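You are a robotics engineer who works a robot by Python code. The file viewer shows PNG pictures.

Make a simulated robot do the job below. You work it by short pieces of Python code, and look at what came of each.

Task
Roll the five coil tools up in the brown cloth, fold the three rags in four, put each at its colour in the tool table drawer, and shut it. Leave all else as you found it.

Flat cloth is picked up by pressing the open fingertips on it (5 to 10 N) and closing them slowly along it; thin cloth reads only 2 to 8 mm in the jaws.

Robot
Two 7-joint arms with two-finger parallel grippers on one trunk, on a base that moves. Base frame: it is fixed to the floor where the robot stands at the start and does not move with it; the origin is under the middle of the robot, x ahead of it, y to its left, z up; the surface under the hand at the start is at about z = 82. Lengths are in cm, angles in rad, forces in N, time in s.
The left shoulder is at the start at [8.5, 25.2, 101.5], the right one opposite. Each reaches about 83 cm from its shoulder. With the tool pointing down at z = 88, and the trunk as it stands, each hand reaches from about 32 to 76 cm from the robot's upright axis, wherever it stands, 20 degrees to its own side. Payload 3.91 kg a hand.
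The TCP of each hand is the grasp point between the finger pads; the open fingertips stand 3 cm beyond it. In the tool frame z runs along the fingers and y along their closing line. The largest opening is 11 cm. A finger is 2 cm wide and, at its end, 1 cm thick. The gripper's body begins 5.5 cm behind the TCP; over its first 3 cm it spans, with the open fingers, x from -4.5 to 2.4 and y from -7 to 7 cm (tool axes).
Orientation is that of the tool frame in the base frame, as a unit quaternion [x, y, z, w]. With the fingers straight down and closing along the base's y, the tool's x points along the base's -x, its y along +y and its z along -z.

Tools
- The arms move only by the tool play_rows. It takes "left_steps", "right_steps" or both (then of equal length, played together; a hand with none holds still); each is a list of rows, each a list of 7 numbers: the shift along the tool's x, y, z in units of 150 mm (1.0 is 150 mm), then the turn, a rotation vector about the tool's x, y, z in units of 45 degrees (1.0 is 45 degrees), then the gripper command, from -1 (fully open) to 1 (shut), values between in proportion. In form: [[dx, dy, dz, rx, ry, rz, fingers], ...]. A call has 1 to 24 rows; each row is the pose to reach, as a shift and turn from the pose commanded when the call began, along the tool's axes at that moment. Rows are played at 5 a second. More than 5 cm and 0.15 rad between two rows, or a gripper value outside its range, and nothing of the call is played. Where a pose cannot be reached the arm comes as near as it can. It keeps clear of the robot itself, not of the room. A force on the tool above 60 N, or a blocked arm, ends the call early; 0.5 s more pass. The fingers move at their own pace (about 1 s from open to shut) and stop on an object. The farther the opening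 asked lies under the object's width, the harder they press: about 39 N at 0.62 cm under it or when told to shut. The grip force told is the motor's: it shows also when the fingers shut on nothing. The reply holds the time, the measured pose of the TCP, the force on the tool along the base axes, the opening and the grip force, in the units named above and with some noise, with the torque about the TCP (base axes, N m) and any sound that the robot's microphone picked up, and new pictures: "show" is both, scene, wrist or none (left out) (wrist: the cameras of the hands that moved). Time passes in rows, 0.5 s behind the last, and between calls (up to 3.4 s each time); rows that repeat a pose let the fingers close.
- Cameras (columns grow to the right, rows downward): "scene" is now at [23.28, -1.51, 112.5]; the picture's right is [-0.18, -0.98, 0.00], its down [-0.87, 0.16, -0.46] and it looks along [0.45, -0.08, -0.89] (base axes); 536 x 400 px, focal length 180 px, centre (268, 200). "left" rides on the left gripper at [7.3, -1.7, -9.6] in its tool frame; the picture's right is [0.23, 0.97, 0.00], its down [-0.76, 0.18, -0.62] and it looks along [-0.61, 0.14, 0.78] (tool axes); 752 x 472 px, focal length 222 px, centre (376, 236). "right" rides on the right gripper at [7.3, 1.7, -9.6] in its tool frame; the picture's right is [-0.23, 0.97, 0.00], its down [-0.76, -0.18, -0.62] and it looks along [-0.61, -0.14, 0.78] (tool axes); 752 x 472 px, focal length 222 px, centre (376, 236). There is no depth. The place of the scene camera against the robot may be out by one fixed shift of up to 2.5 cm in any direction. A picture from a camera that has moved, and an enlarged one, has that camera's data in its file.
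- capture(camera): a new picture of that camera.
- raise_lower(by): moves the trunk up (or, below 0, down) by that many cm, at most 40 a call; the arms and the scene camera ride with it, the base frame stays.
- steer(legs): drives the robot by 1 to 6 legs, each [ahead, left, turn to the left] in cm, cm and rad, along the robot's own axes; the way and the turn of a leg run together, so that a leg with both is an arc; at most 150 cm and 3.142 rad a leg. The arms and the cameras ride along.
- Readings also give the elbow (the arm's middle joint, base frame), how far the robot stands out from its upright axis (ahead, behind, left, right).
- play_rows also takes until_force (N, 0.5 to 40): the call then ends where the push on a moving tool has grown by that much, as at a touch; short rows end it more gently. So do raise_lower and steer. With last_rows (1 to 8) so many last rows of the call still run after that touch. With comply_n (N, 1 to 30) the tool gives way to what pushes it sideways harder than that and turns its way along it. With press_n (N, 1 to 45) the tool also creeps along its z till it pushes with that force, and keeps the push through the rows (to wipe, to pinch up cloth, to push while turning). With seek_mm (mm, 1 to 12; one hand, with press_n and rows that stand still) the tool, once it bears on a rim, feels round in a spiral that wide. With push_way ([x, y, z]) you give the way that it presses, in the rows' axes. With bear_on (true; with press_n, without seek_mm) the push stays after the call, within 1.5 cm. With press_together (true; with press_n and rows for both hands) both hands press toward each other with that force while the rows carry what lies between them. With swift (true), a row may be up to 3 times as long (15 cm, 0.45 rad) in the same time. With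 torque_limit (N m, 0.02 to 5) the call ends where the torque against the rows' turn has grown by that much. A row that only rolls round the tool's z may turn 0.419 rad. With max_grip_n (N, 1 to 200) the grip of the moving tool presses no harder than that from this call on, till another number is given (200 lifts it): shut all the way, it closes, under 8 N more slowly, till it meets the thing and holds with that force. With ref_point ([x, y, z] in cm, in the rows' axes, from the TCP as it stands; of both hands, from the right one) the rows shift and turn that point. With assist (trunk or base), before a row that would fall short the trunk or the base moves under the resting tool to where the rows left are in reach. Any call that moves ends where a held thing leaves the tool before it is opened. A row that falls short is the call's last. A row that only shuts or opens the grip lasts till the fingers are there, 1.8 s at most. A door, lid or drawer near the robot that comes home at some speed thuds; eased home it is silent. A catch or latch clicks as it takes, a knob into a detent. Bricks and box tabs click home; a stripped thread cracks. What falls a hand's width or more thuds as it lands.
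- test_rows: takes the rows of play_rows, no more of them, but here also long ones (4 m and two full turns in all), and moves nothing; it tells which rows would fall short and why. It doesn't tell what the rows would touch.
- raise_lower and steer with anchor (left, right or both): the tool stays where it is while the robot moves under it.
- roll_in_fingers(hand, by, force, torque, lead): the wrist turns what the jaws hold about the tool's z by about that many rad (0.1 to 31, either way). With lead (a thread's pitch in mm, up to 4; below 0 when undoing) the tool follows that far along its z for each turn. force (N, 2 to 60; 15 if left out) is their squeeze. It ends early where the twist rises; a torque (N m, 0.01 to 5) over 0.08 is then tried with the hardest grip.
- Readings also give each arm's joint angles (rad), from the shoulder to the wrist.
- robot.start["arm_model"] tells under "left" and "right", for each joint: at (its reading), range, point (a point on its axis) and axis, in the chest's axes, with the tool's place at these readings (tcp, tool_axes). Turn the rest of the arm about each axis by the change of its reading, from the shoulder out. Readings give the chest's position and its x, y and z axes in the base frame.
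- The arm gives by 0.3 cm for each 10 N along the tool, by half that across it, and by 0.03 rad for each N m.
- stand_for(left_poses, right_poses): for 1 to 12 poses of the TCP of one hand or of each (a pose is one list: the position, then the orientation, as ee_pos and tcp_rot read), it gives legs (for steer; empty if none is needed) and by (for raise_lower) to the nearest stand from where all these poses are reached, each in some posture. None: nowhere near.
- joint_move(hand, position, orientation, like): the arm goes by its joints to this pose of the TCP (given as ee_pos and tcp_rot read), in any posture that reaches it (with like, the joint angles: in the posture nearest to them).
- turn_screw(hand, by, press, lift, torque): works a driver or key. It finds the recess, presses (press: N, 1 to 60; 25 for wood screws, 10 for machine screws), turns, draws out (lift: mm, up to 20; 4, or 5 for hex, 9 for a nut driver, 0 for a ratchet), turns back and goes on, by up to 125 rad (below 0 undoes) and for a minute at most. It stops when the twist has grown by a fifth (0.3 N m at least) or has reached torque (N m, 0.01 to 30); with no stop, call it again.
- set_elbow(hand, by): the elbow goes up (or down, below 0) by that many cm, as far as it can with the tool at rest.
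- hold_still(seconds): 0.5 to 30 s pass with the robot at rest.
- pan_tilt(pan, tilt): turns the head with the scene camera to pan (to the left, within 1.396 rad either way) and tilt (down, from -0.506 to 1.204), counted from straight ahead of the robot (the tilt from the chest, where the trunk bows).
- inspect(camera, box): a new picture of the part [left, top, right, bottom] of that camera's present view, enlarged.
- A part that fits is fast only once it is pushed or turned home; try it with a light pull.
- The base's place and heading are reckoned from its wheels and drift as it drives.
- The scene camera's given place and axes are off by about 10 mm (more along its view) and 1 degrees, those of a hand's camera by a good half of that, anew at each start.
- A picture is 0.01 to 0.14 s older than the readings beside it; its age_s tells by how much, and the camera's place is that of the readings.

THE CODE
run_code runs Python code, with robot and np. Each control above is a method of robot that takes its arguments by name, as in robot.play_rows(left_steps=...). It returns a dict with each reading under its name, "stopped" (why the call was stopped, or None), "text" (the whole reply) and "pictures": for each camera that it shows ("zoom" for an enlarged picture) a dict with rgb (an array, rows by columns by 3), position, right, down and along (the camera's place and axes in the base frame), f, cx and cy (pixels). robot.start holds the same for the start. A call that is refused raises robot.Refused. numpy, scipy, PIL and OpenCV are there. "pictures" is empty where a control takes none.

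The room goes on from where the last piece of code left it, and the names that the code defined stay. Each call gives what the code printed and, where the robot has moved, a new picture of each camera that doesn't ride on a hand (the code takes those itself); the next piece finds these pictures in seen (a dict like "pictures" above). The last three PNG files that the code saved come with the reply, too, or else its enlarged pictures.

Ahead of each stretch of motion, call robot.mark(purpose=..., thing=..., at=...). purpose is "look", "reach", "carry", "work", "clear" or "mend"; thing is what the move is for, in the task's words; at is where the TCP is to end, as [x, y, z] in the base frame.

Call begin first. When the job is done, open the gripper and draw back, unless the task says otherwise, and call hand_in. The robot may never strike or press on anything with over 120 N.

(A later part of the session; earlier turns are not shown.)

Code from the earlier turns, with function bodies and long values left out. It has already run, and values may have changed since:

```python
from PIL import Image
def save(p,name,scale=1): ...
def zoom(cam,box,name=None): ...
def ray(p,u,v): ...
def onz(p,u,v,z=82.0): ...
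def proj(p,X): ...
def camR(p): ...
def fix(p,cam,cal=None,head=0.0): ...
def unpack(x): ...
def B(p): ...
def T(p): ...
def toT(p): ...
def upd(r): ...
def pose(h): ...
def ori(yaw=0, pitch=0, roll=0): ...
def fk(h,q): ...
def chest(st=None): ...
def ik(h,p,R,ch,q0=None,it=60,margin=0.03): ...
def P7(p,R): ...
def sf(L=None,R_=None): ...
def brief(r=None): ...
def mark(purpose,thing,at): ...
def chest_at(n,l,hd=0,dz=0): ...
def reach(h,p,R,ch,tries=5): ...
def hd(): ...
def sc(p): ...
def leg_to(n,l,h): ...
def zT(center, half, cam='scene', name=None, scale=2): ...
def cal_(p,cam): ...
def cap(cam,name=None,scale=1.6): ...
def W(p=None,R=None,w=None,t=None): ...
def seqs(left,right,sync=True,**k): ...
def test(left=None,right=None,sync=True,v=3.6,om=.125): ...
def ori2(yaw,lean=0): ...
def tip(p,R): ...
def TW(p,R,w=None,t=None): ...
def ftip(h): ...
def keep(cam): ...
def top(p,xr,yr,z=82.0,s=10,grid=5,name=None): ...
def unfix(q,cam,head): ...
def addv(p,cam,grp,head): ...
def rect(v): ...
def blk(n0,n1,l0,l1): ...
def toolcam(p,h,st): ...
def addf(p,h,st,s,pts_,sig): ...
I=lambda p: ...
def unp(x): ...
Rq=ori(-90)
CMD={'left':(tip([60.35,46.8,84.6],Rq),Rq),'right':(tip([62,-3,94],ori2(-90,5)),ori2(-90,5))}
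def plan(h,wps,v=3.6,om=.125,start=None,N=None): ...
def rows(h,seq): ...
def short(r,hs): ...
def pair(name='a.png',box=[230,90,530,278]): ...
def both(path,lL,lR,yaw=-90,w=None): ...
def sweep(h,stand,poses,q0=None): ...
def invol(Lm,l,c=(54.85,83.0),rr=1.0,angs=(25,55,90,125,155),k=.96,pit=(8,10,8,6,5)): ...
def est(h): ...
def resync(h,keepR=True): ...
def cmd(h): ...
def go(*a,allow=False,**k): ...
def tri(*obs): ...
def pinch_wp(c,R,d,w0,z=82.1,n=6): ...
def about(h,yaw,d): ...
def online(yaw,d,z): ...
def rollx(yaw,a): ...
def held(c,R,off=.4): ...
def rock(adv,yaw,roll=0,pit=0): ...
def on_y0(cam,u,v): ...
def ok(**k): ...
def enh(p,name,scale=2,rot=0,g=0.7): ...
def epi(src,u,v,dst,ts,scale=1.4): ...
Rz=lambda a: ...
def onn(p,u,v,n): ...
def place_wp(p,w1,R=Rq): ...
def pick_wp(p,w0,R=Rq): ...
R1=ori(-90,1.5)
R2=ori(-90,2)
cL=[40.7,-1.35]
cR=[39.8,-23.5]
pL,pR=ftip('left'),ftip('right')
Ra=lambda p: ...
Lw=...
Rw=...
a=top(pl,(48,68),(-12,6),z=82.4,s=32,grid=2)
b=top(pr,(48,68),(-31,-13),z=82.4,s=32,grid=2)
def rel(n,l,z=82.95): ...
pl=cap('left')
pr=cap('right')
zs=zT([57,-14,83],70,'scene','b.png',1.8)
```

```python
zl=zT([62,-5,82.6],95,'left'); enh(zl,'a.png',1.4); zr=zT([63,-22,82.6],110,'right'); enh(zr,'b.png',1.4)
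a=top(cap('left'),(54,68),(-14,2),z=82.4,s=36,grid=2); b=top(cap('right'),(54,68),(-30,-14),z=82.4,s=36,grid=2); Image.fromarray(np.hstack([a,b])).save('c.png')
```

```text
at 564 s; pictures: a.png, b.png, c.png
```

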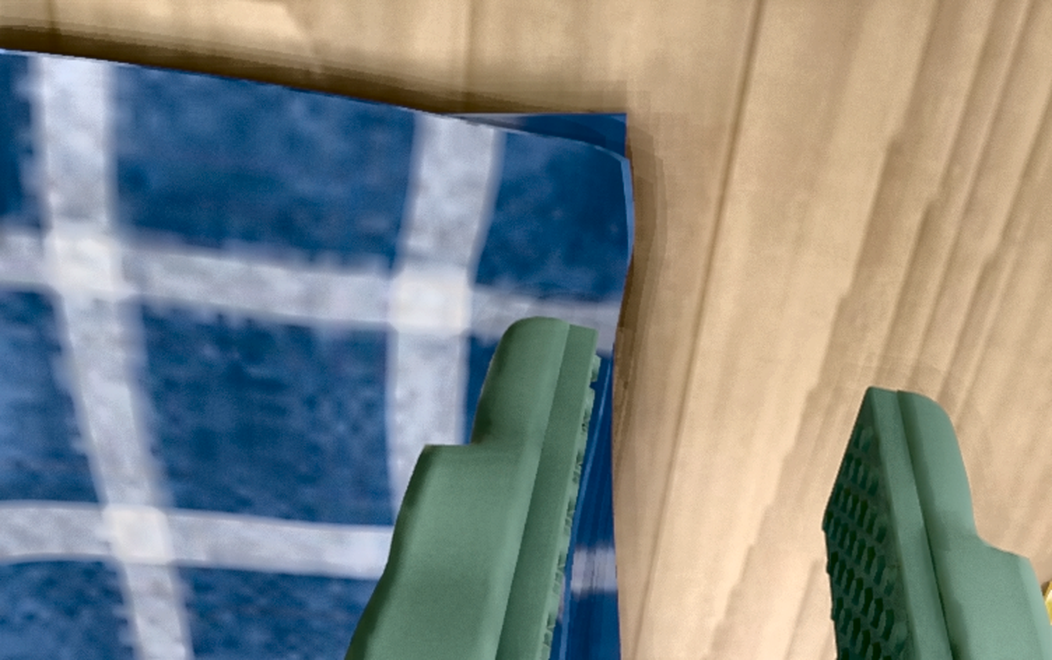

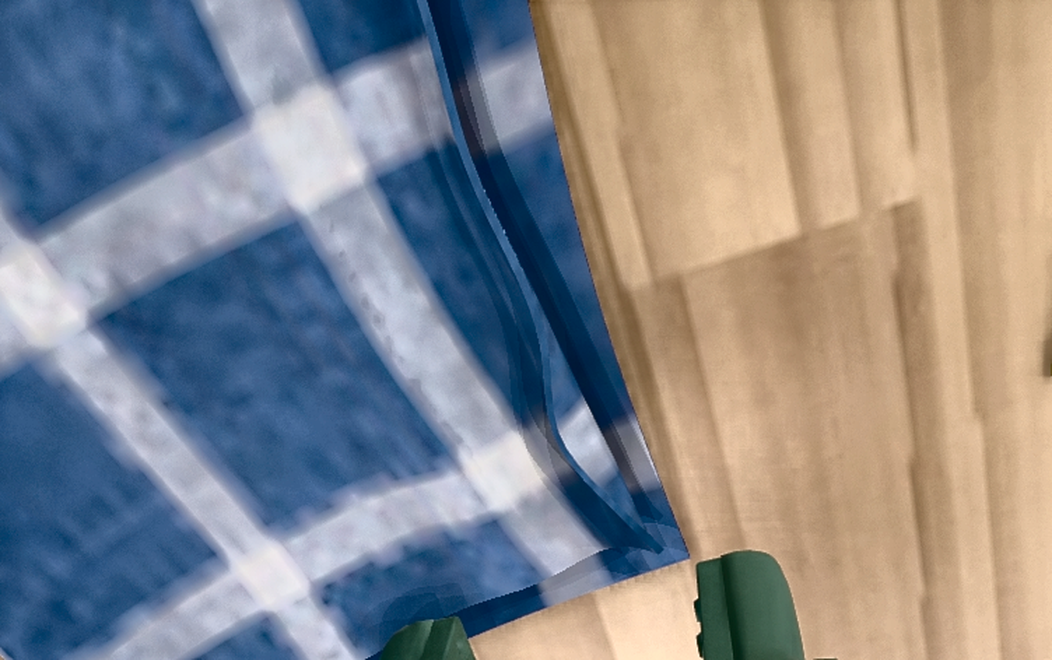

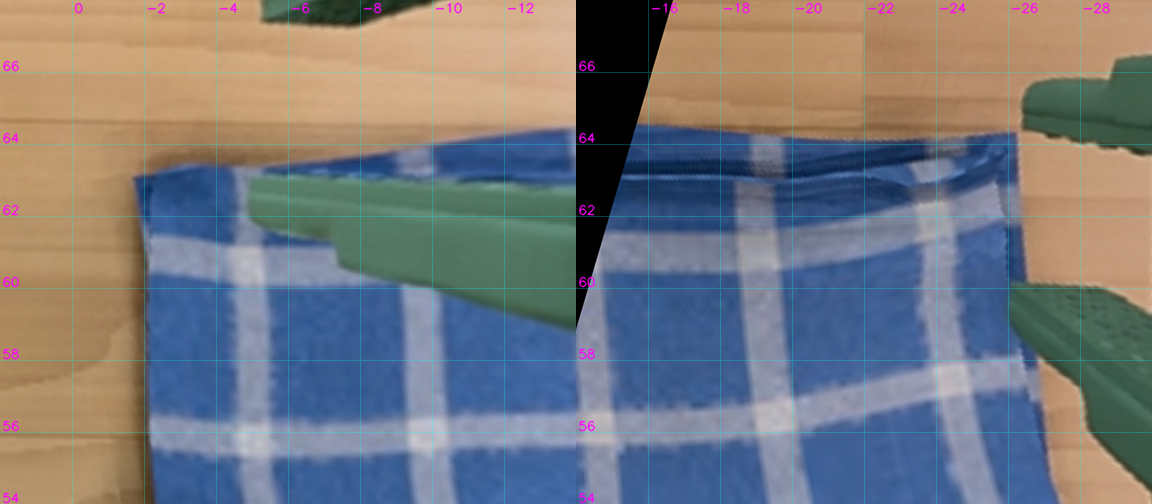

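```python
mark('work','blue rag',[62.5,-5.5,85.4])
def spread(n,l,R=R2,z=82.4,w=4.2,d=(1,0)):
    c=np.array([n,l,z]); e=c+np.r_[d,0]*(w-.4)/2+[0,0,.05]
    return [TW(c,R,0.4,t=3),TW(e,R,w,t=7)]
r=go(left=[TW([61.3,-5.3,85.5],R2,0.4),TW([60.6,-5.6,82.9],R2,0.4,t=3)],right=[TW([61.4,-24.6,85.5],R2,0.4),TW([60.9,-24.4,82.9],R2,0.4,t=3)],quiet=True)
r=go(left=spread(60.6,-5.6),right=spread(60.9,-24.4),press_n=3)
mark('reach','blue rag',[58,-3,89])
r=go(left=[TW([62.5,-5.6,86],Rq,4.2,t=2),TW([64,8,90],Rq,3.5),TW([66,18,92],Rq,3.5)],right=[TW([62.8,-24.4,86],Rq,4.2,t=2),TW([60,-13,88],ori(-45),3.7),TW([58.3,-3.5,86.5],ori(0,0,-3),3.7)])
zs=zT([57,-14,83],70,'scene','b.png',1.8); pr=cap('right','c.png'); top(pr,(48,68),(-29,3),z=82.3,s=32,grid=2,name='a.png');
```

```text
l tip [62.47 -5.42 82.3 ] z [ 0.03  0.01 -1.  ] w 4.13 g 0.1 F [-1.3 -0.4  2.3] q [ 1.85  0.32 -1.59  1.55  1.36 -1.48 -0.34] el [ 49.  22. 107.]
r tip [ 62.76 -24.23  82.37] z [ 0.03 -0.01 -1.  ] w 4.21 g 0.0 F [-1.  -0.3  3.3] q [ 2.15  0.49 -2.    1.68 -1.54  1.18 -0.39] el [ 48. -49. 116.]
  t 572.5 rows 10 {'left': array([-0.02,  0.15, -0.15]), 'right': array([-0.02,  0.2 , -0.08])}
l tip [66.2  18.13 91.83] z [-0. -0. -1.] w 3.53 g 0.1 F [0.3 0.7 0.3] q [ 1.98  0.82 -1.46  1.58  1.53 -1.63 -0.82] el [ 41.  37. 112.]
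r tip [58.33 -3.52 86.67] z [ 0.01 -0.05 -1.  ] w 3.68 g 0.1 F [0.2 0.5 0. ] q [ 2.12 -0.04 -1.82  1.39 -1.45  1.38 -1.73] el [ 51. -31. 116.]
  t 576.2 rows 16 {'left': array([ 0.2 ,  0.14, -0.17]), 'right': array([ 0.01, -0.04,  0.17])}
at 576 s; pictures: scene, b.png, c.png, a.png
```

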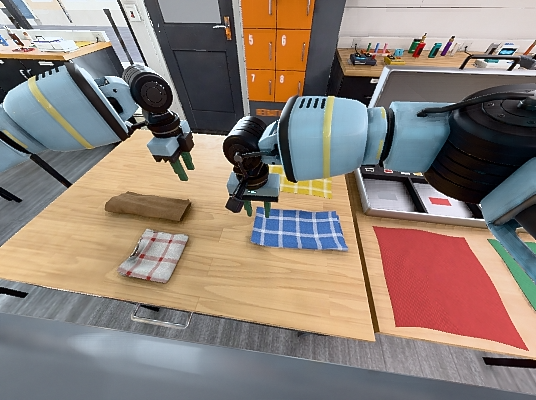

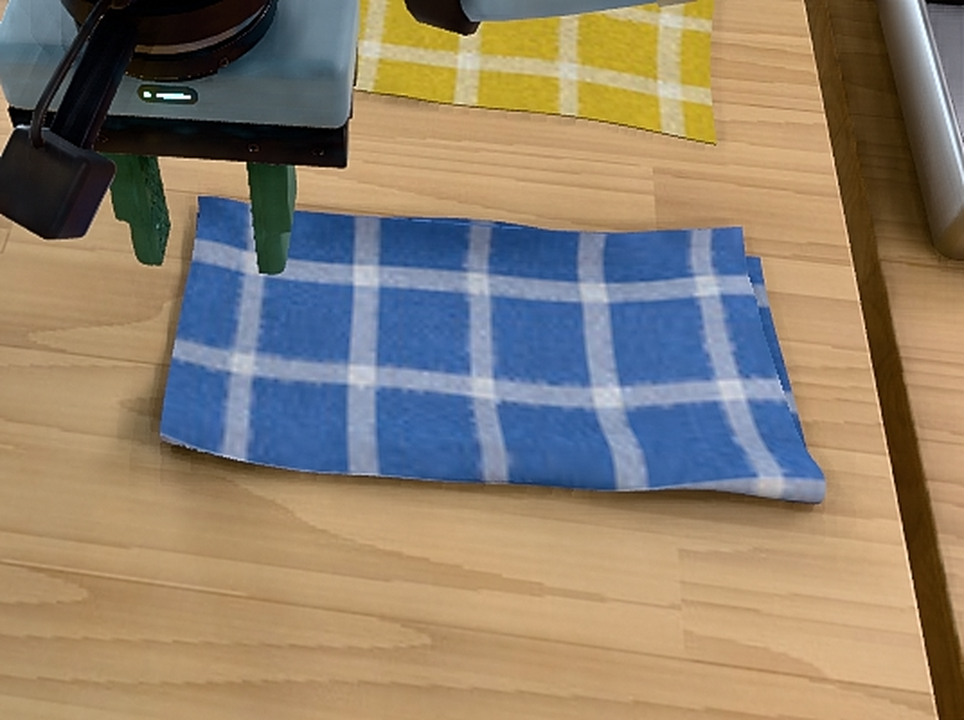

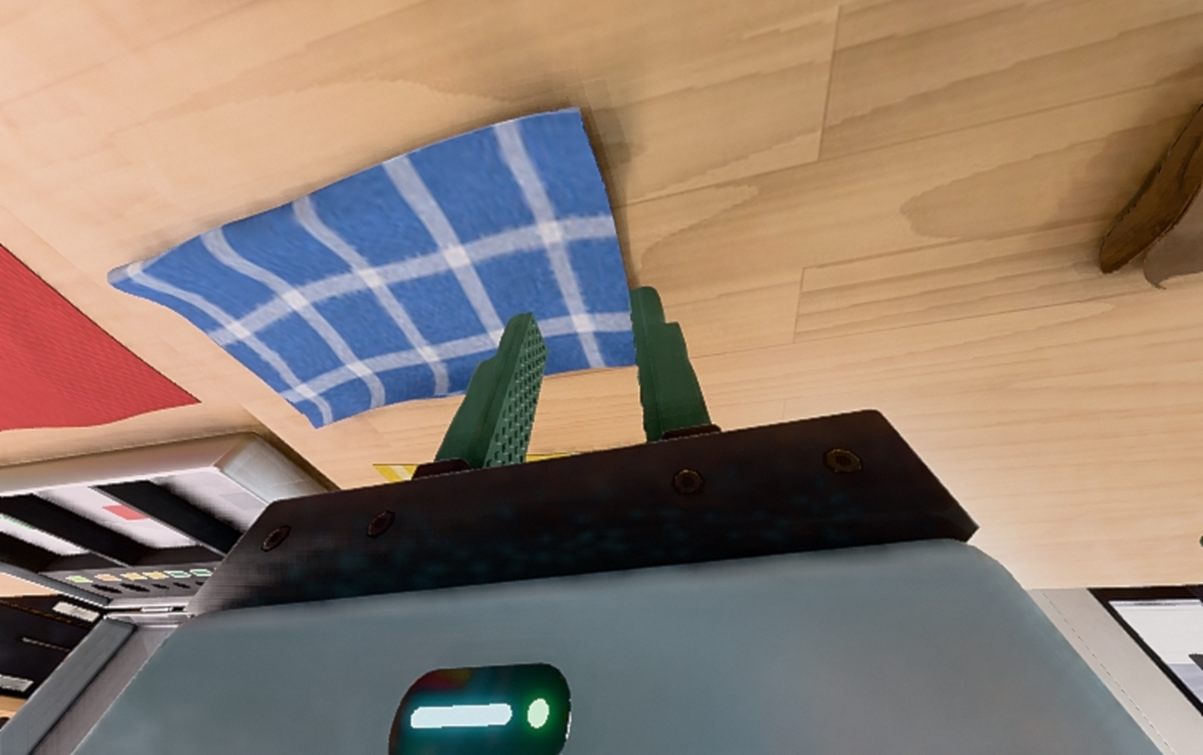

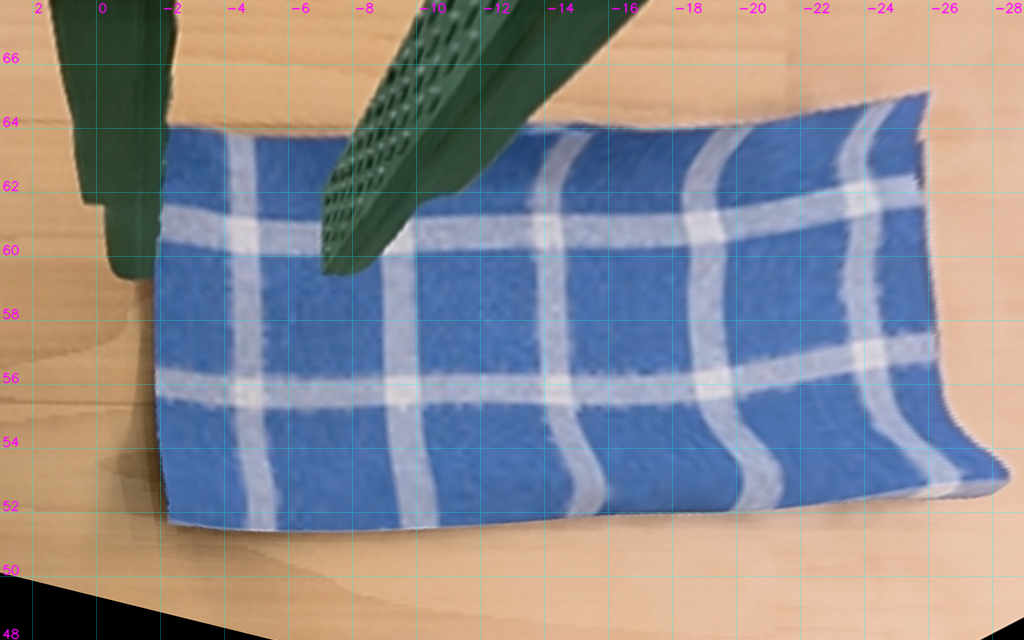

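```python
zs=zT([68,-38,84],50,'scene','a.png',1.8); pr=cap('right'); zr=zT([68,-35,85],90,'right','b.png',1.4)
top(zs,(58,76),(-52,-26),z=82,s=30,grid=2,name='c.png');
```

```text
at 576 s; pictures: a.png, b.png, c.png
```

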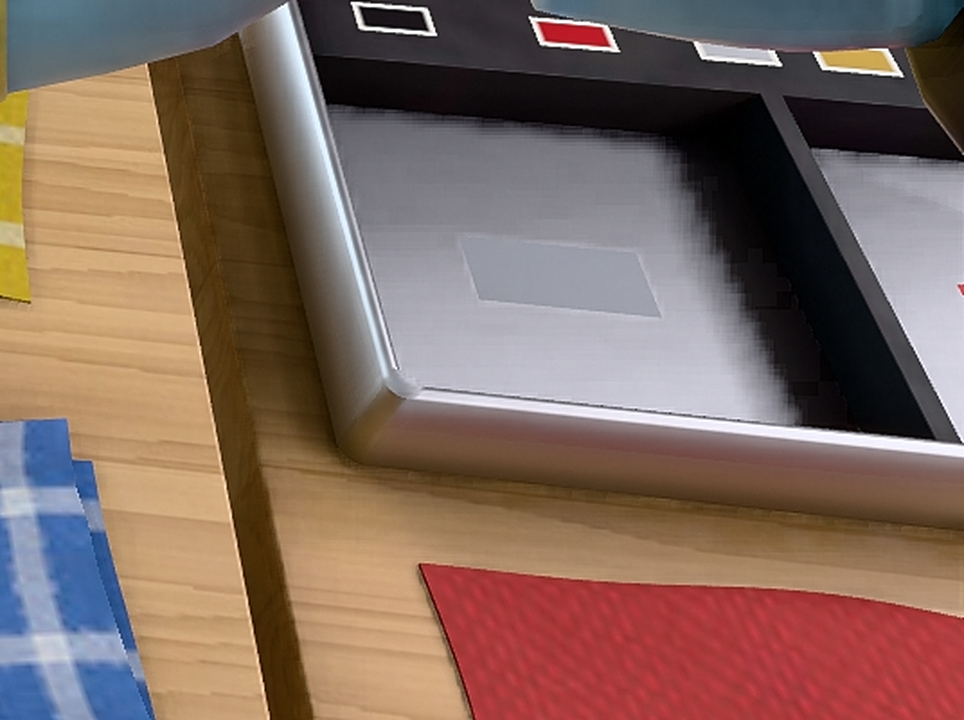

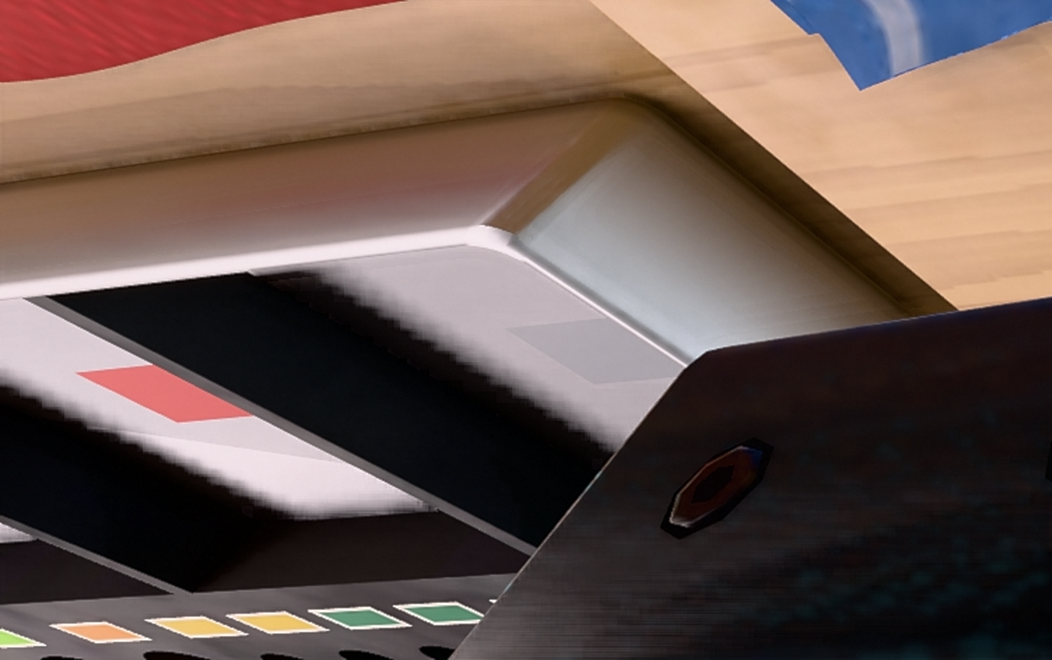

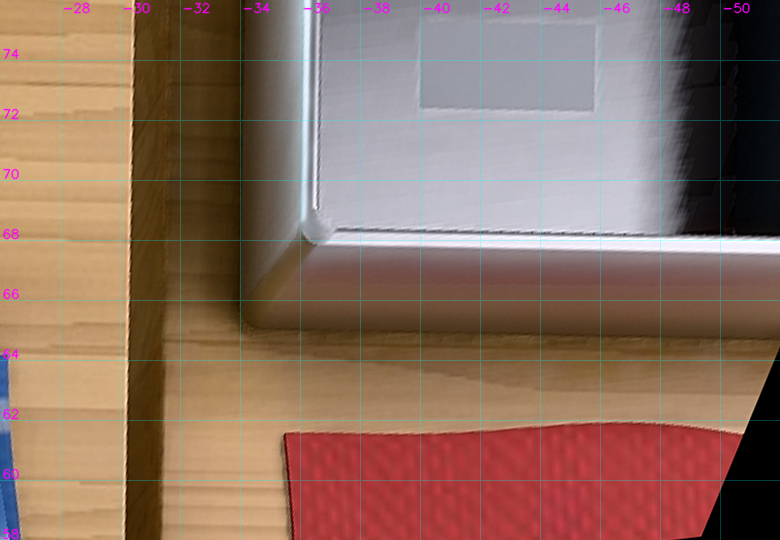

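```python
R4=ori(0,0,-3); c=[58.6,-3.4]
r=go(right=[TW(c+[82.9],R4,3.7)],quiet=True,v=2)
r=go(right=pinch_wp(c,R4,[0,-1],3.7,z=82.25),press_n=7)
mark('work','blue rag',[59,-23,88])
r=go(right=[TW([58.6,-5.9,85],ori(0),0,t=2),TW([58.7,-8.1,87.6],ori(0,0,5),0,t=2),TW([58.8,-13.1,90.0],ori(0,0,22),0,t=3),TW([59,-18.1,89.3],ori(0,0,40),0,t=3),TW([59.1,-21.2,87],ori(0,0,47),0,t=2)])
pr=cap('right','r.png'); zs=zT([58,-19,84],60,'scene','a.png',2)
```

```text
r tip [58.66 -4.85 82.21] z [ 0.   -0.04 -1.  ] w 0.32 g 12.2 F [-0.3  0.4  7.2] q [ 2.06 -0.02 -1.88  1.39 -1.5   1.31 -1.74] el [ 51. -32. 113.]
  t 589.6 rows 11 {'right': array([ 0.05,  0.22, -0.04])}
r tip [ 59.24 -21.28  86.9 ] z [ 0.01  0.73 -0.68] w 0.26 g 10.8 F [ 0.1 -0.4  0.1] q [ 1.76  0.92 -1.55  1.86 -1.19  0.8  -2.46] el [ 39. -61. 107.]
  t 592.6 rows 12 {'right': array([ 0.11, -0.08, -0.1 ])}
at 593 s; pictures: scene, r.png, a.png
```

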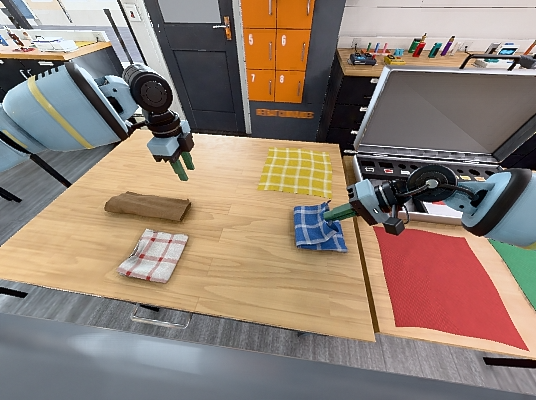

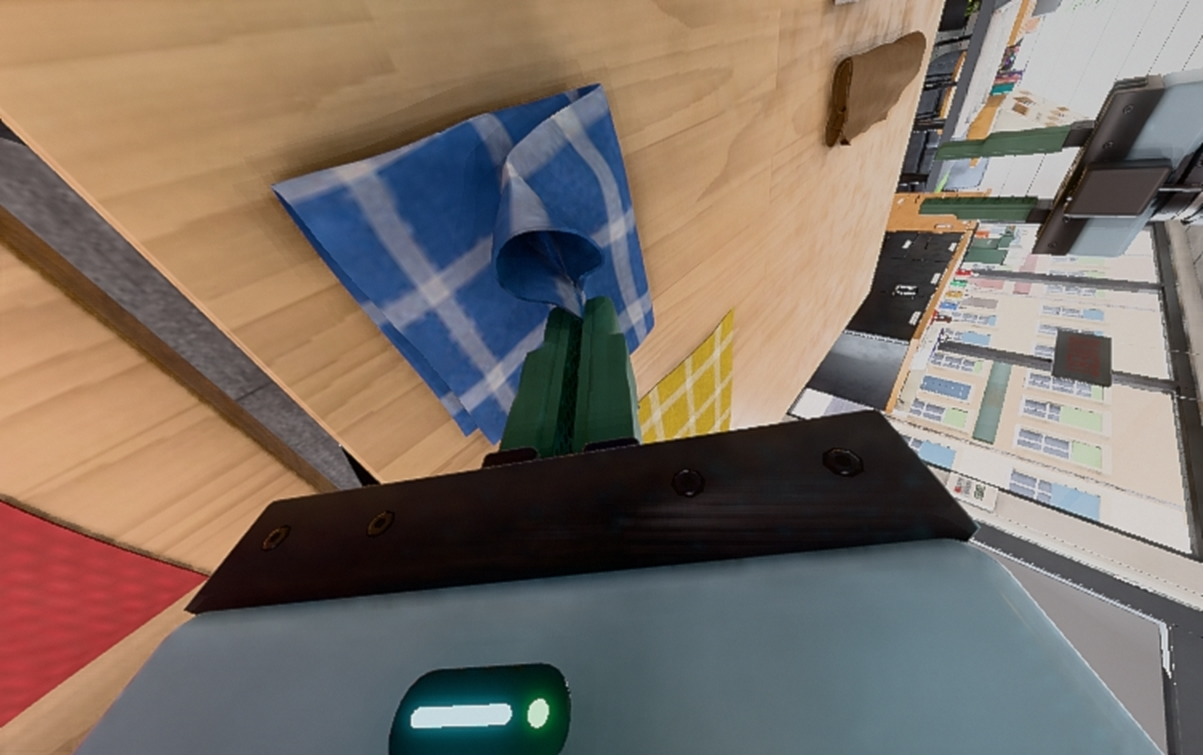

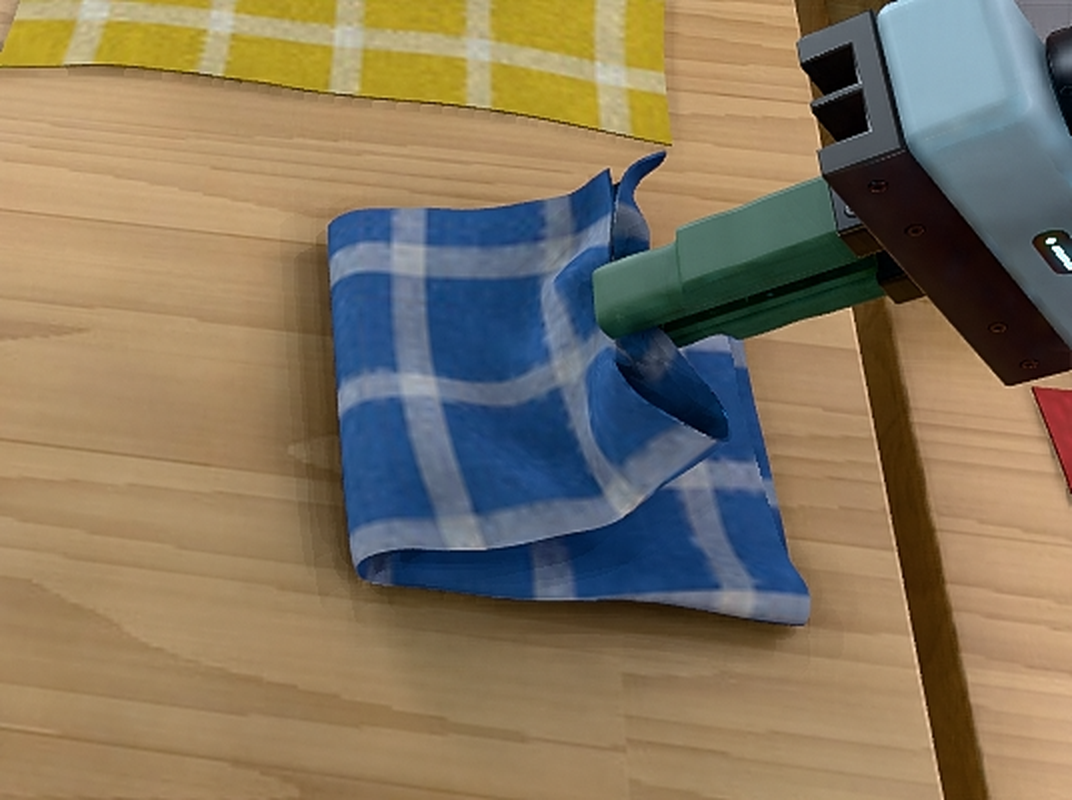

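```python
print('near corner',tri((zs,808/2,622/2),(pr,273/1.6,186/1.6)))
print('fold near',tri((zs,357/2,570/2),(pr,600/1.6,86/1.6)))
print('2nd stripe near',tri((zs,452/2,530/2),(pr,567/1.6,120/1.6)))
print('1st stripe near',tri((zs,622/2,500/2),(pr,510/1.6,172/1.6)))
print('ear',tri((zs,725/2,437/2),(pr,535/1.6,228/1.6)))
print(ftip('right'))
print([np.round(onz(zs,u/2,v/2,83),1) for u,v in ((330,232),(338,400),(357,570))],[np.round(onz(zs,u/2,v/2,82.3),1) for u,v in ((745,350),(780,505))])
```

```text
near corner (array([ 52.08, -26.89,  82.81]), np.float64(0.1789769738074353))
fold near (array([ 52.07, -13.9 ,  83.18]), np.float64(0.03973918692069539))
2nd stripe near (array([ 53.03, -16.63,  83.83]), np.float64(0.32901301619989887))
1st stripe near (array([ 53.7 , -21.12,  85.51]), np.float64(0.2982708056115491))
ear (array([ 54.48, -23.06,  88.58]), np.float64(0.05485432113084355))
[ 59.24 -21.28  86.9 ]
[array([ 64.4, -12.8,  83. ]), array([ 57.8, -13.2,  83. ]), array([ 52.2, -13.9,  83. ])] [array([ 61.7, -26.4,  82.3]), array([ 56.2, -26.7,  82.3])]
at 593 s; pictures: none, as the robot has not moved
```

```python
r=go(right=[TW([58.8,-23.6,84.8],ori(0,0,47),0,t=3),TW([58.8,-23.6,84.8],ori(0,0,47),1.8,t=2)],quiet=True)
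mark('clear','blue rag',[62,-24,93])
r=go(right=[TW([58.3,-28,84.8],ori(0,0,45),1.8,t=4),TW([58.5,-28,89.5],ori(-10,0,22),2.5,t=4)])
zr=zT([58,-20,83],150,'right','r.png',1.4); zs=zT([58,-20,83],45,'scene','a.png',2); top(zs,(48,68),(-30,-10),z=82.8,s=36,grid=2,name='b.png');
```

```text
r tip [ 58.31 -28.12  89.58] z [ 0.01  0.37 -0.93] w 2.49 g 0.0 F [-0.2 -0.1  0.6] q [ 2.02  0.93 -1.65  1.95 -1.42  1.16 -1.98] el [ 39. -61. 113.]
  t 595.9 rows 8 {'right': array([-0.21, -0.11,  0.09])}
at 596 s; pictures: scene, r.png, a.png, b.png
```

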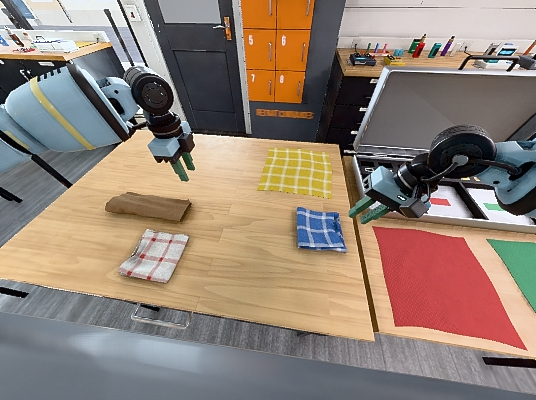

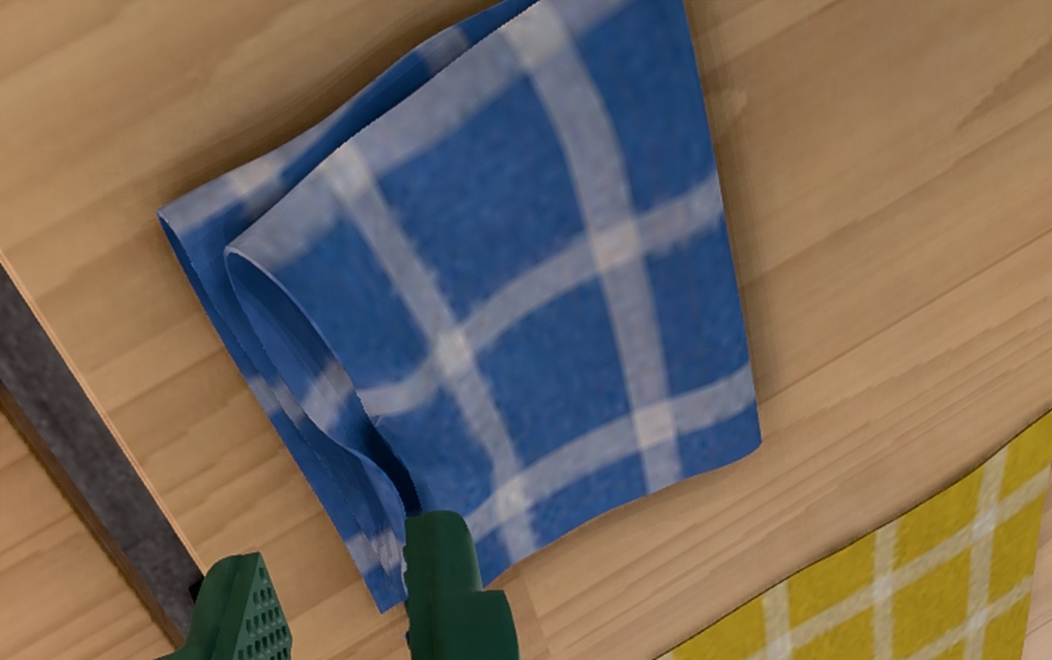

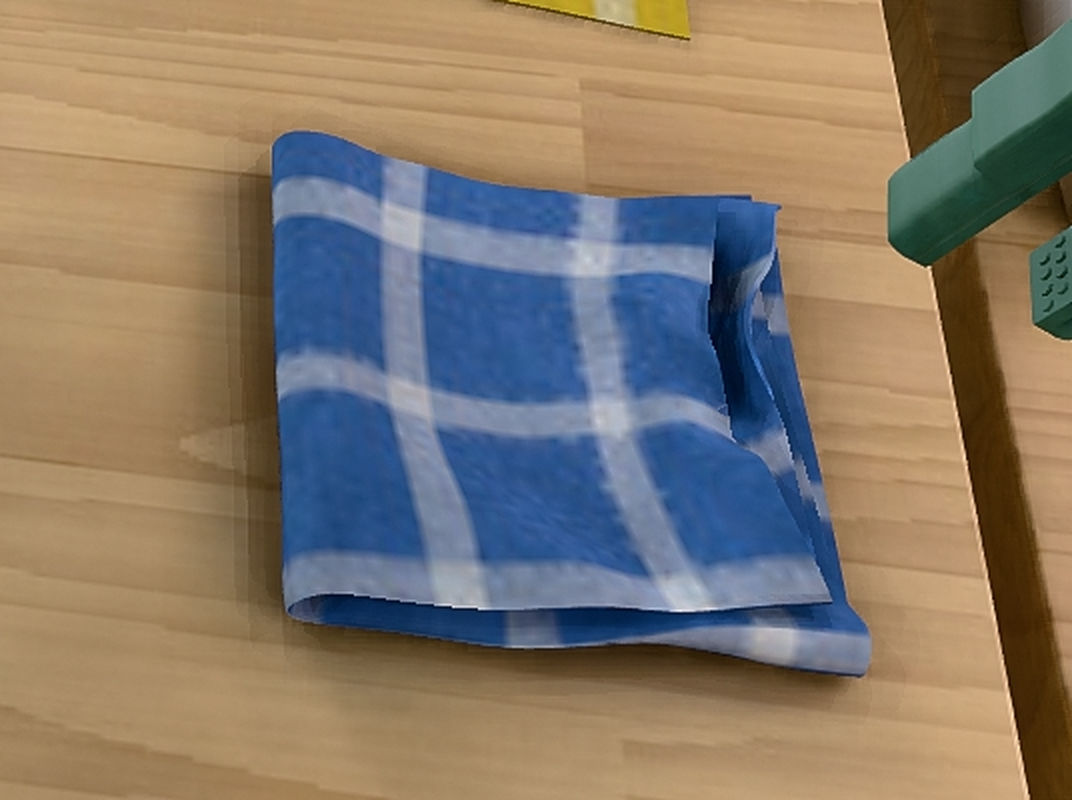

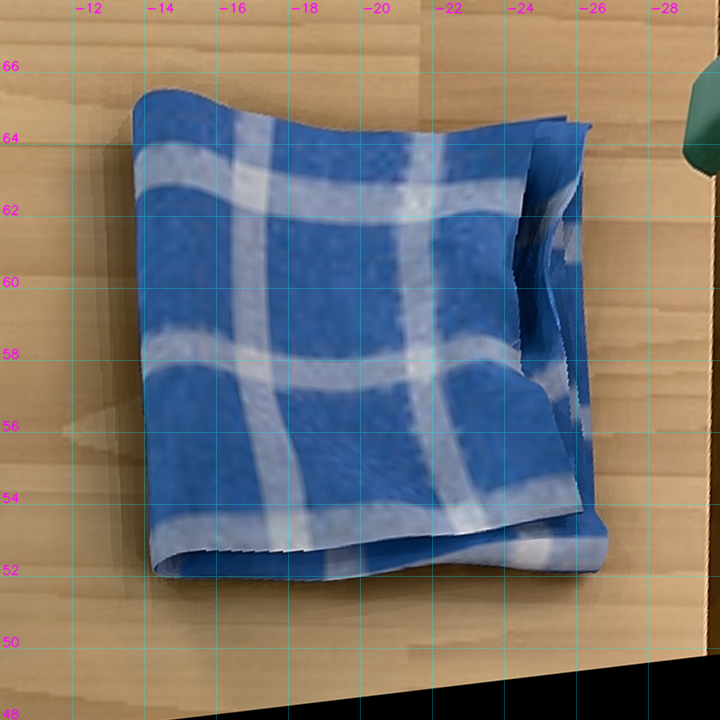

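```python
mark('reach','yellow rag',[73.2,-1.6,89.5])
r=go(left=[TW([72.8,-1.6,86.5],Rq,3.5)],right=[TW([66,-26,90.5],ori(-55,0,8),3.5),TW([72,-24,86.5],Rq,3.5)])
pl=cap('left'); pr=cap('right')
a=top(pl,(65,83),(-10,8),z=82.2,s=32,grid=2); b=top(pr,(65,83),(-31,-13),z=82.2,s=32,grid=2); Image.fromarray(np.hstack([a,b])).save('a.png')
```

```text
l tip [72.98 -1.53 86.45] z [ 0. -0. -1.] w 3.53 g 0.0 F [-0.7  0.1  0.6] q [ 1.93  0.22 -1.53  1.06  1.47 -1.53 -0.74] el [ 50.  19. 110.]
r tip [ 71.83 -24.12  86.52] z [ 0.   -0.01 -1.  ] w 3.47 g 0.1 F [-0.1 -0.1 -0.2] q [ 2.09  0.36 -1.81  1.22 -1.46  1.38 -0.71] el [ 50. -45. 114.]
  t 598.8 rows 12 {'left': array([ 0.17,  0.08, -0.05]), 'right': array([-0.18, -0.1 ,  0.02])}
at 599 s; pictures: scene, a.png
```

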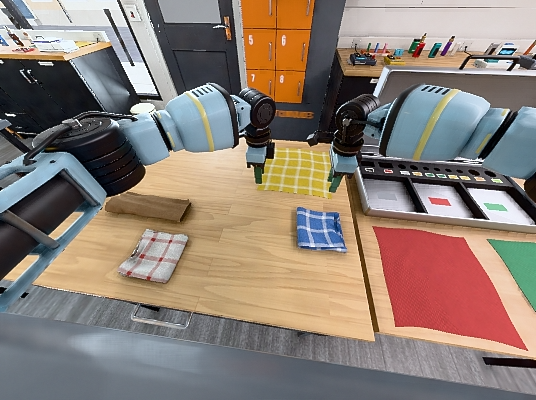

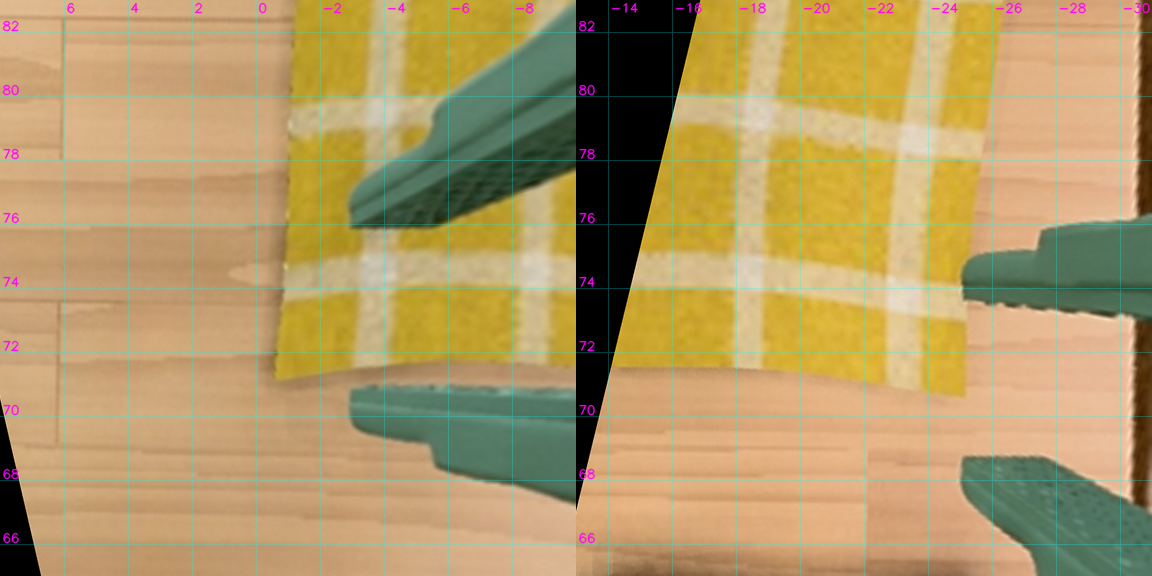

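```python
cL=[72.8,-2.0]; cR=[72.3,-23.9]
r=go(left=[TW(cL+[82.7],R1,3.5)],right=[TW(cR+[82.7],R1,3.5)],quiet=True,v=2.2)
r=go(left=pinch_wp(cL,R1,[1,0],3.5),right=pinch_wp(cR,R1,[1,0],3.5),press_n=7)
mark('carry','yellow rag',[66,-2,111])
r=go(**both([(74,86,0,0,2),(73,94,3,0),(70,103,5,0),(66,108.5,5,0)],-2.2,-23.8),v=2.8)
zs=zT([66,-13,98],120,'scene','b.png',1.8); pair('a.png')
```

```text
l tip [74.49 -2.01 82.18] z [ 0.03 -0.   -1.  ] w 0.26 g 16.3 F [-1.7  1.   6.7] q [ 1.86  0.16 -1.53  0.92  1.4  -1.45 -0.81] el [ 50.  17. 108.]
r tip [ 73.77 -23.9   82.1 ] z [ 0.03 -0.   -1.  ] w 0.2 g 39.4 F [-2.2 -0.   6.9] q [ 2.    0.3  -1.82  1.09 -1.5   1.3  -0.78] el [ 50. -43. 111.]
  t 611.6 rows 11 {'left': array([ 0.08, -0.01,  0.08]), 'right': array([-0.14, -0.  ,  0.  ])}
l tip [ 66.23  -2.29 108.16] z [ 0.08  0.   -1.  ] w 0.26 g 16.5 F [ 0.1 -0.1  0.3] q [ 2.28  0.34 -1.41  1.4   1.68 -1.8  -0.49] el [ 48.  23. 121.]
r tip [ 66.07 -23.8  108.36] z [ 0.08 -0.01 -1.  ] w 0.2 g 38.3 F [ 0.7 -0.8  1.1] q [ 2.44  0.47 -1.65  1.48 -1.3   1.66 -0.54] el [ 46. -48. 125.]
  t 614.4 rows 11 {'left': array([ 0.25, -0.09, -0.34]), 'right': array([ 0.07,  0.02, -0.14])}
at 615 s; pictures: scene, b.png, a.png
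```

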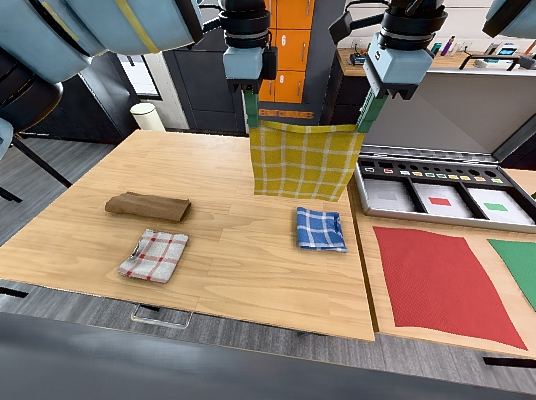

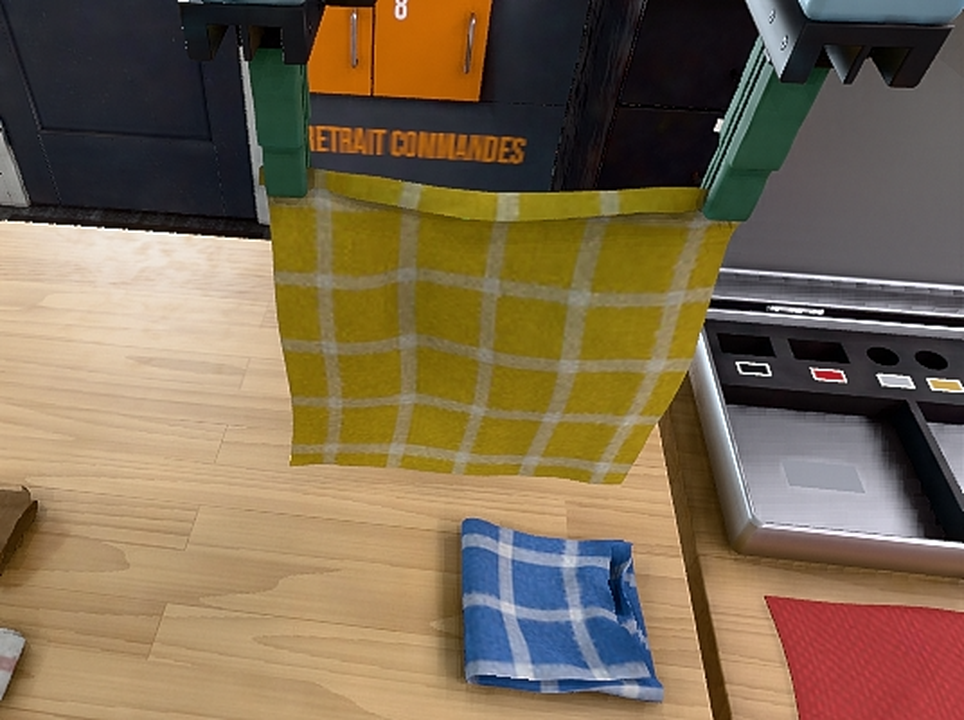

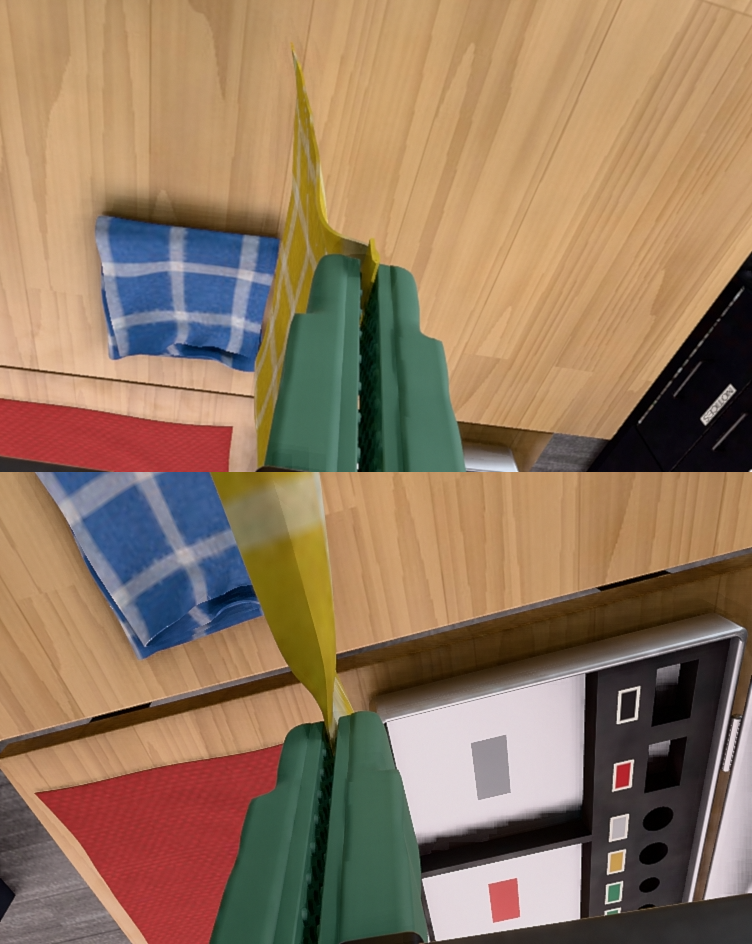

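```python
mark('carry','yellow rag',[57,11,111])
r=upd(robot.steer(legs=[leg_to(1.5,2.7,0.5)])); CMD.clear(); brief(r)
s=cap('scene'); top(s,(32,70),(-30,50),s=12,name='c.png')
lL,lR=11.6,-10.1
mark('work','yellow rag',[34.3,lL,93.5])
path=[(56.3,106,3,0),(55.3,104.0,0,0),(50.5,101.9,-3,0),(42,96.3,-8,0),(34.3,90.5,-12,0)]
r=go(**both(path,lL,lR),v=2.2)
zs=zT([45,0,83],105,'scene','b.png',1.8); pl=cap('left'); pr=cap('right')
a=top(pl,(38,56),(2,20),z=82.2,s=32,grid=2); b=top(pr,(38,56),(-18,0),z=82.2,s=32,grid=2); Image.fromarray(np.hstack([a,b])).save('a.png')
```

```text
l p [ 56.83  11.16 111.09] z [ 0.08  0.   -1.  ] y [ 1.   -0.    0.08] w 0.26 g 15.9 F [ 0.7  0.7 -1.3] q [ 2.28  0.34 -1.41  1.4   1.68 -1.8  -0.49] el [ 40.  36. 122.]
r p [ 56.82 -10.4  111.4 ] z [ 0.09 -0.01 -1.  ] y [ 1.   -0.01  0.09] w 0.2 g 39.3 F [ 0.1 -0.2 -0.3] q [ 2.44  0.47 -1.65  1.48 -1.3   1.66 -0.55] el [ 37. -35. 125.]
t 617.8 base [1.9 2.2] 0.2 chest [  6.5   2.6 114.3] [ 0.83 -0.33 -0.45] [-39.8, 11.6]
l tip [34.23 11.44 90.54] z [-0.21 -0.   -0.98] w 0.26 g 16.6 F [-0.5 -0.1  0. ] q [ 1.95  0.53 -1.52  2.18  1.72 -1.6   0.08] el [ 38.  42. 111.]
r tip [ 34.14 -10.15  90.65] z [-0.21 -0.   -0.98] w 0.2 g 39.1 F [ 1.  -0.5  0. ] q [ 2.19  0.65 -1.78  2.26 -1.34  1.41 -0.01] el [ 36. -40. 117.]
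  t 621.3 rows 14 {'left': array([-0.08, -0.15,  0.04]), 'right': array([-0.16, -0.04,  0.15])}
at 621 s; pictures: scene, c.png, b.png, a.png
```

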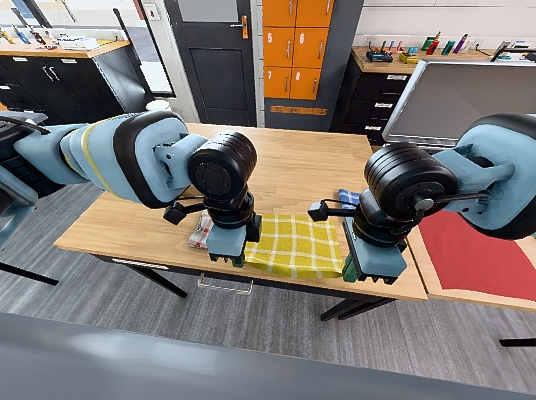

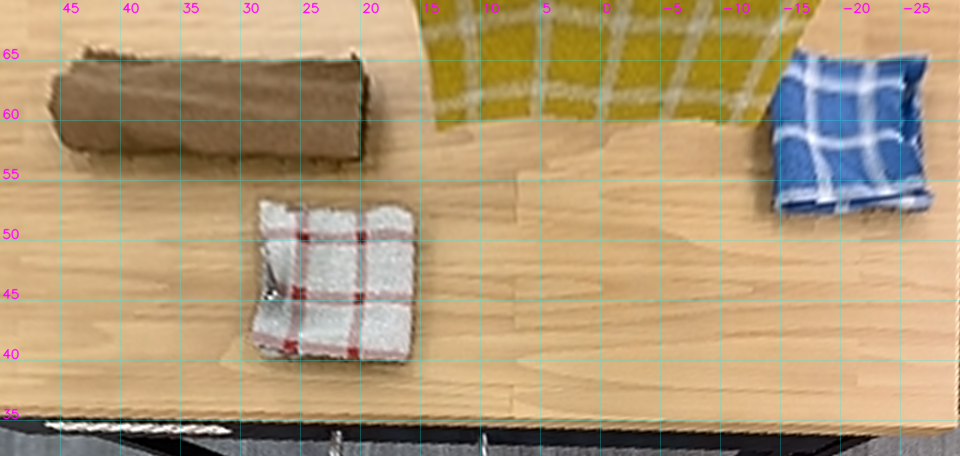

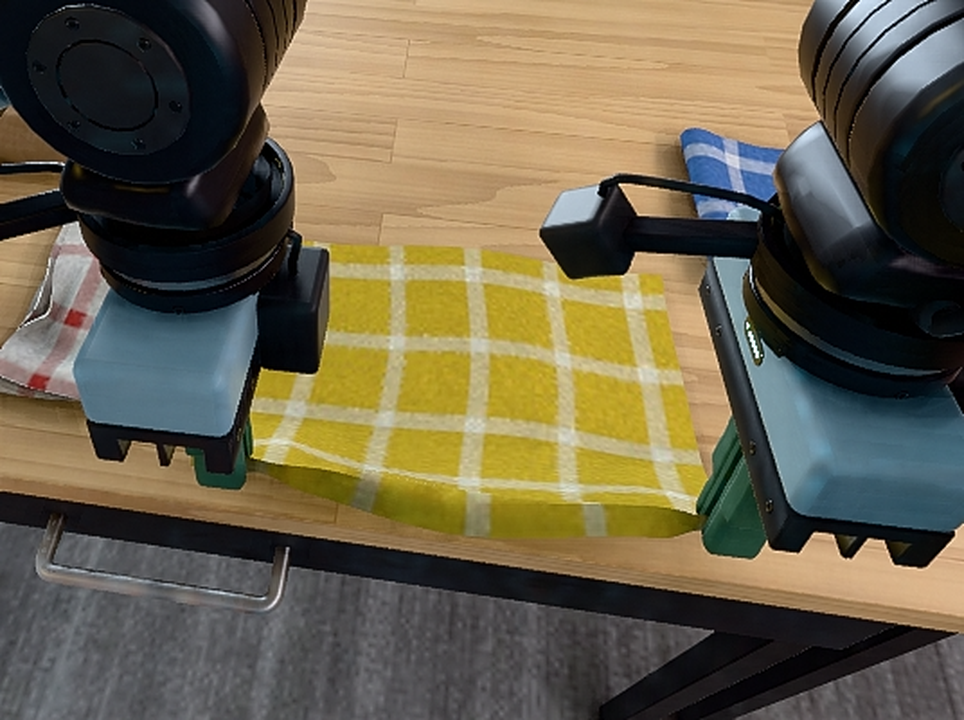

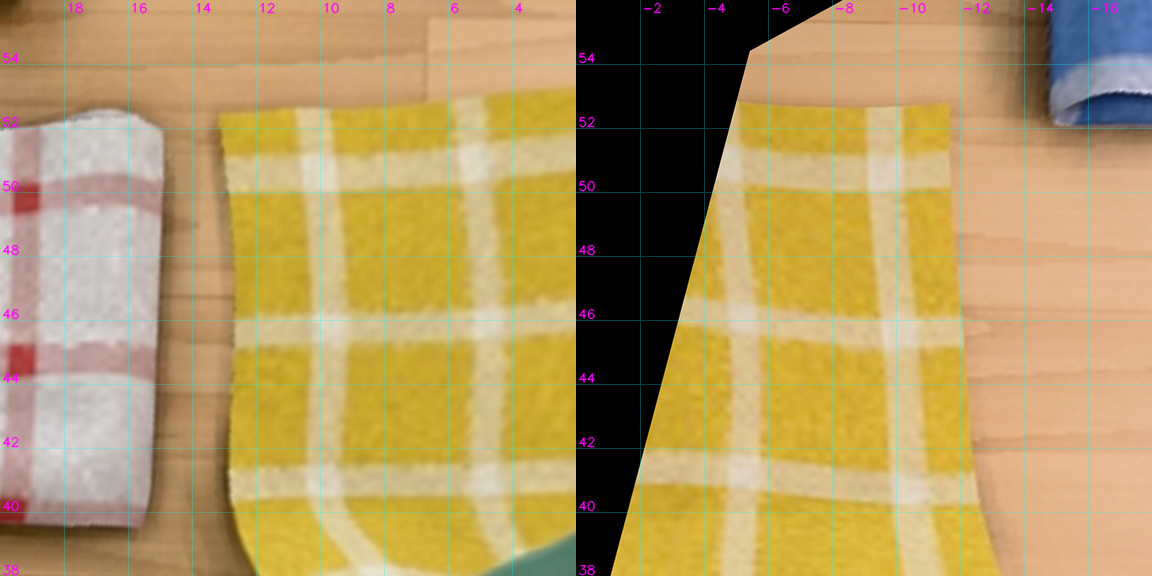

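```python
mark('work','yellow rag',[51,11.6,86.5])
path=[(38.8,90.8,-18,0),(44,88.5,-28,0),(47.8,85.8,-38,0),(48.9,84.1,-42,0)]
for h,l in (('left',11.6),('right',-10.2)):
    for n,p in ((48.9,-42),(53.3,-34)): print(h,np.round(ik(h,tip([n,l,84.1],ori(-90,p)),ori(-90,p),chest())[0],2))
r=go(**both(path,11.6,-10.2),v=2.0)
pl=cap('left'); pr=cap('right')
a=top(pl,(38,56),(2,20),z=82.4,s=32,grid=2); b=top(pr,(38,56),(-18,0),z=82.4,s=32,grid=2); Image.fromarray(np.hstack([a,b])).save('a.png'); zs=zT([45,0,83],85,'scene','b.png',1.8)
```

```text
left [ 1.82  0.19 -1.59  0.99  1.96 -1.91 -0.72]
left [ 1.86  0.13 -1.59  0.86  1.86 -1.86 -0.82]
right [ 1.94  0.29 -1.83  1.08 -1.01  1.8  -0.79]
right [ 1.96  0.24 -1.82  0.96 -1.1   1.76 -0.86]
l tip [48.9  11.87 84.1 ] z [-0.67  0.   -0.74] w 0.26 g 16.1 F [-0.4 -1.1 -0.6] q [ 1.84  0.19 -1.64  0.98  2.   -1.89 -0.73] el [ 41.  31. 107.]
r tip [ 49.   -10.15  84.04] z [-0.67 -0.   -0.75] w 0.2 g 39.0 F [-0.2  0.  -0.1] q [ 1.92  0.29 -1.8   1.07 -1.03  1.82 -0.79] el [ 41. -29. 109.]
  t 624.4 rows 10 {'left': array([0.  , 0.27, 0.  ]), 'right': array([ 0.1 ,  0.06, -0.05])}
at 624 s; pictures: scene, a.png, b.png
```

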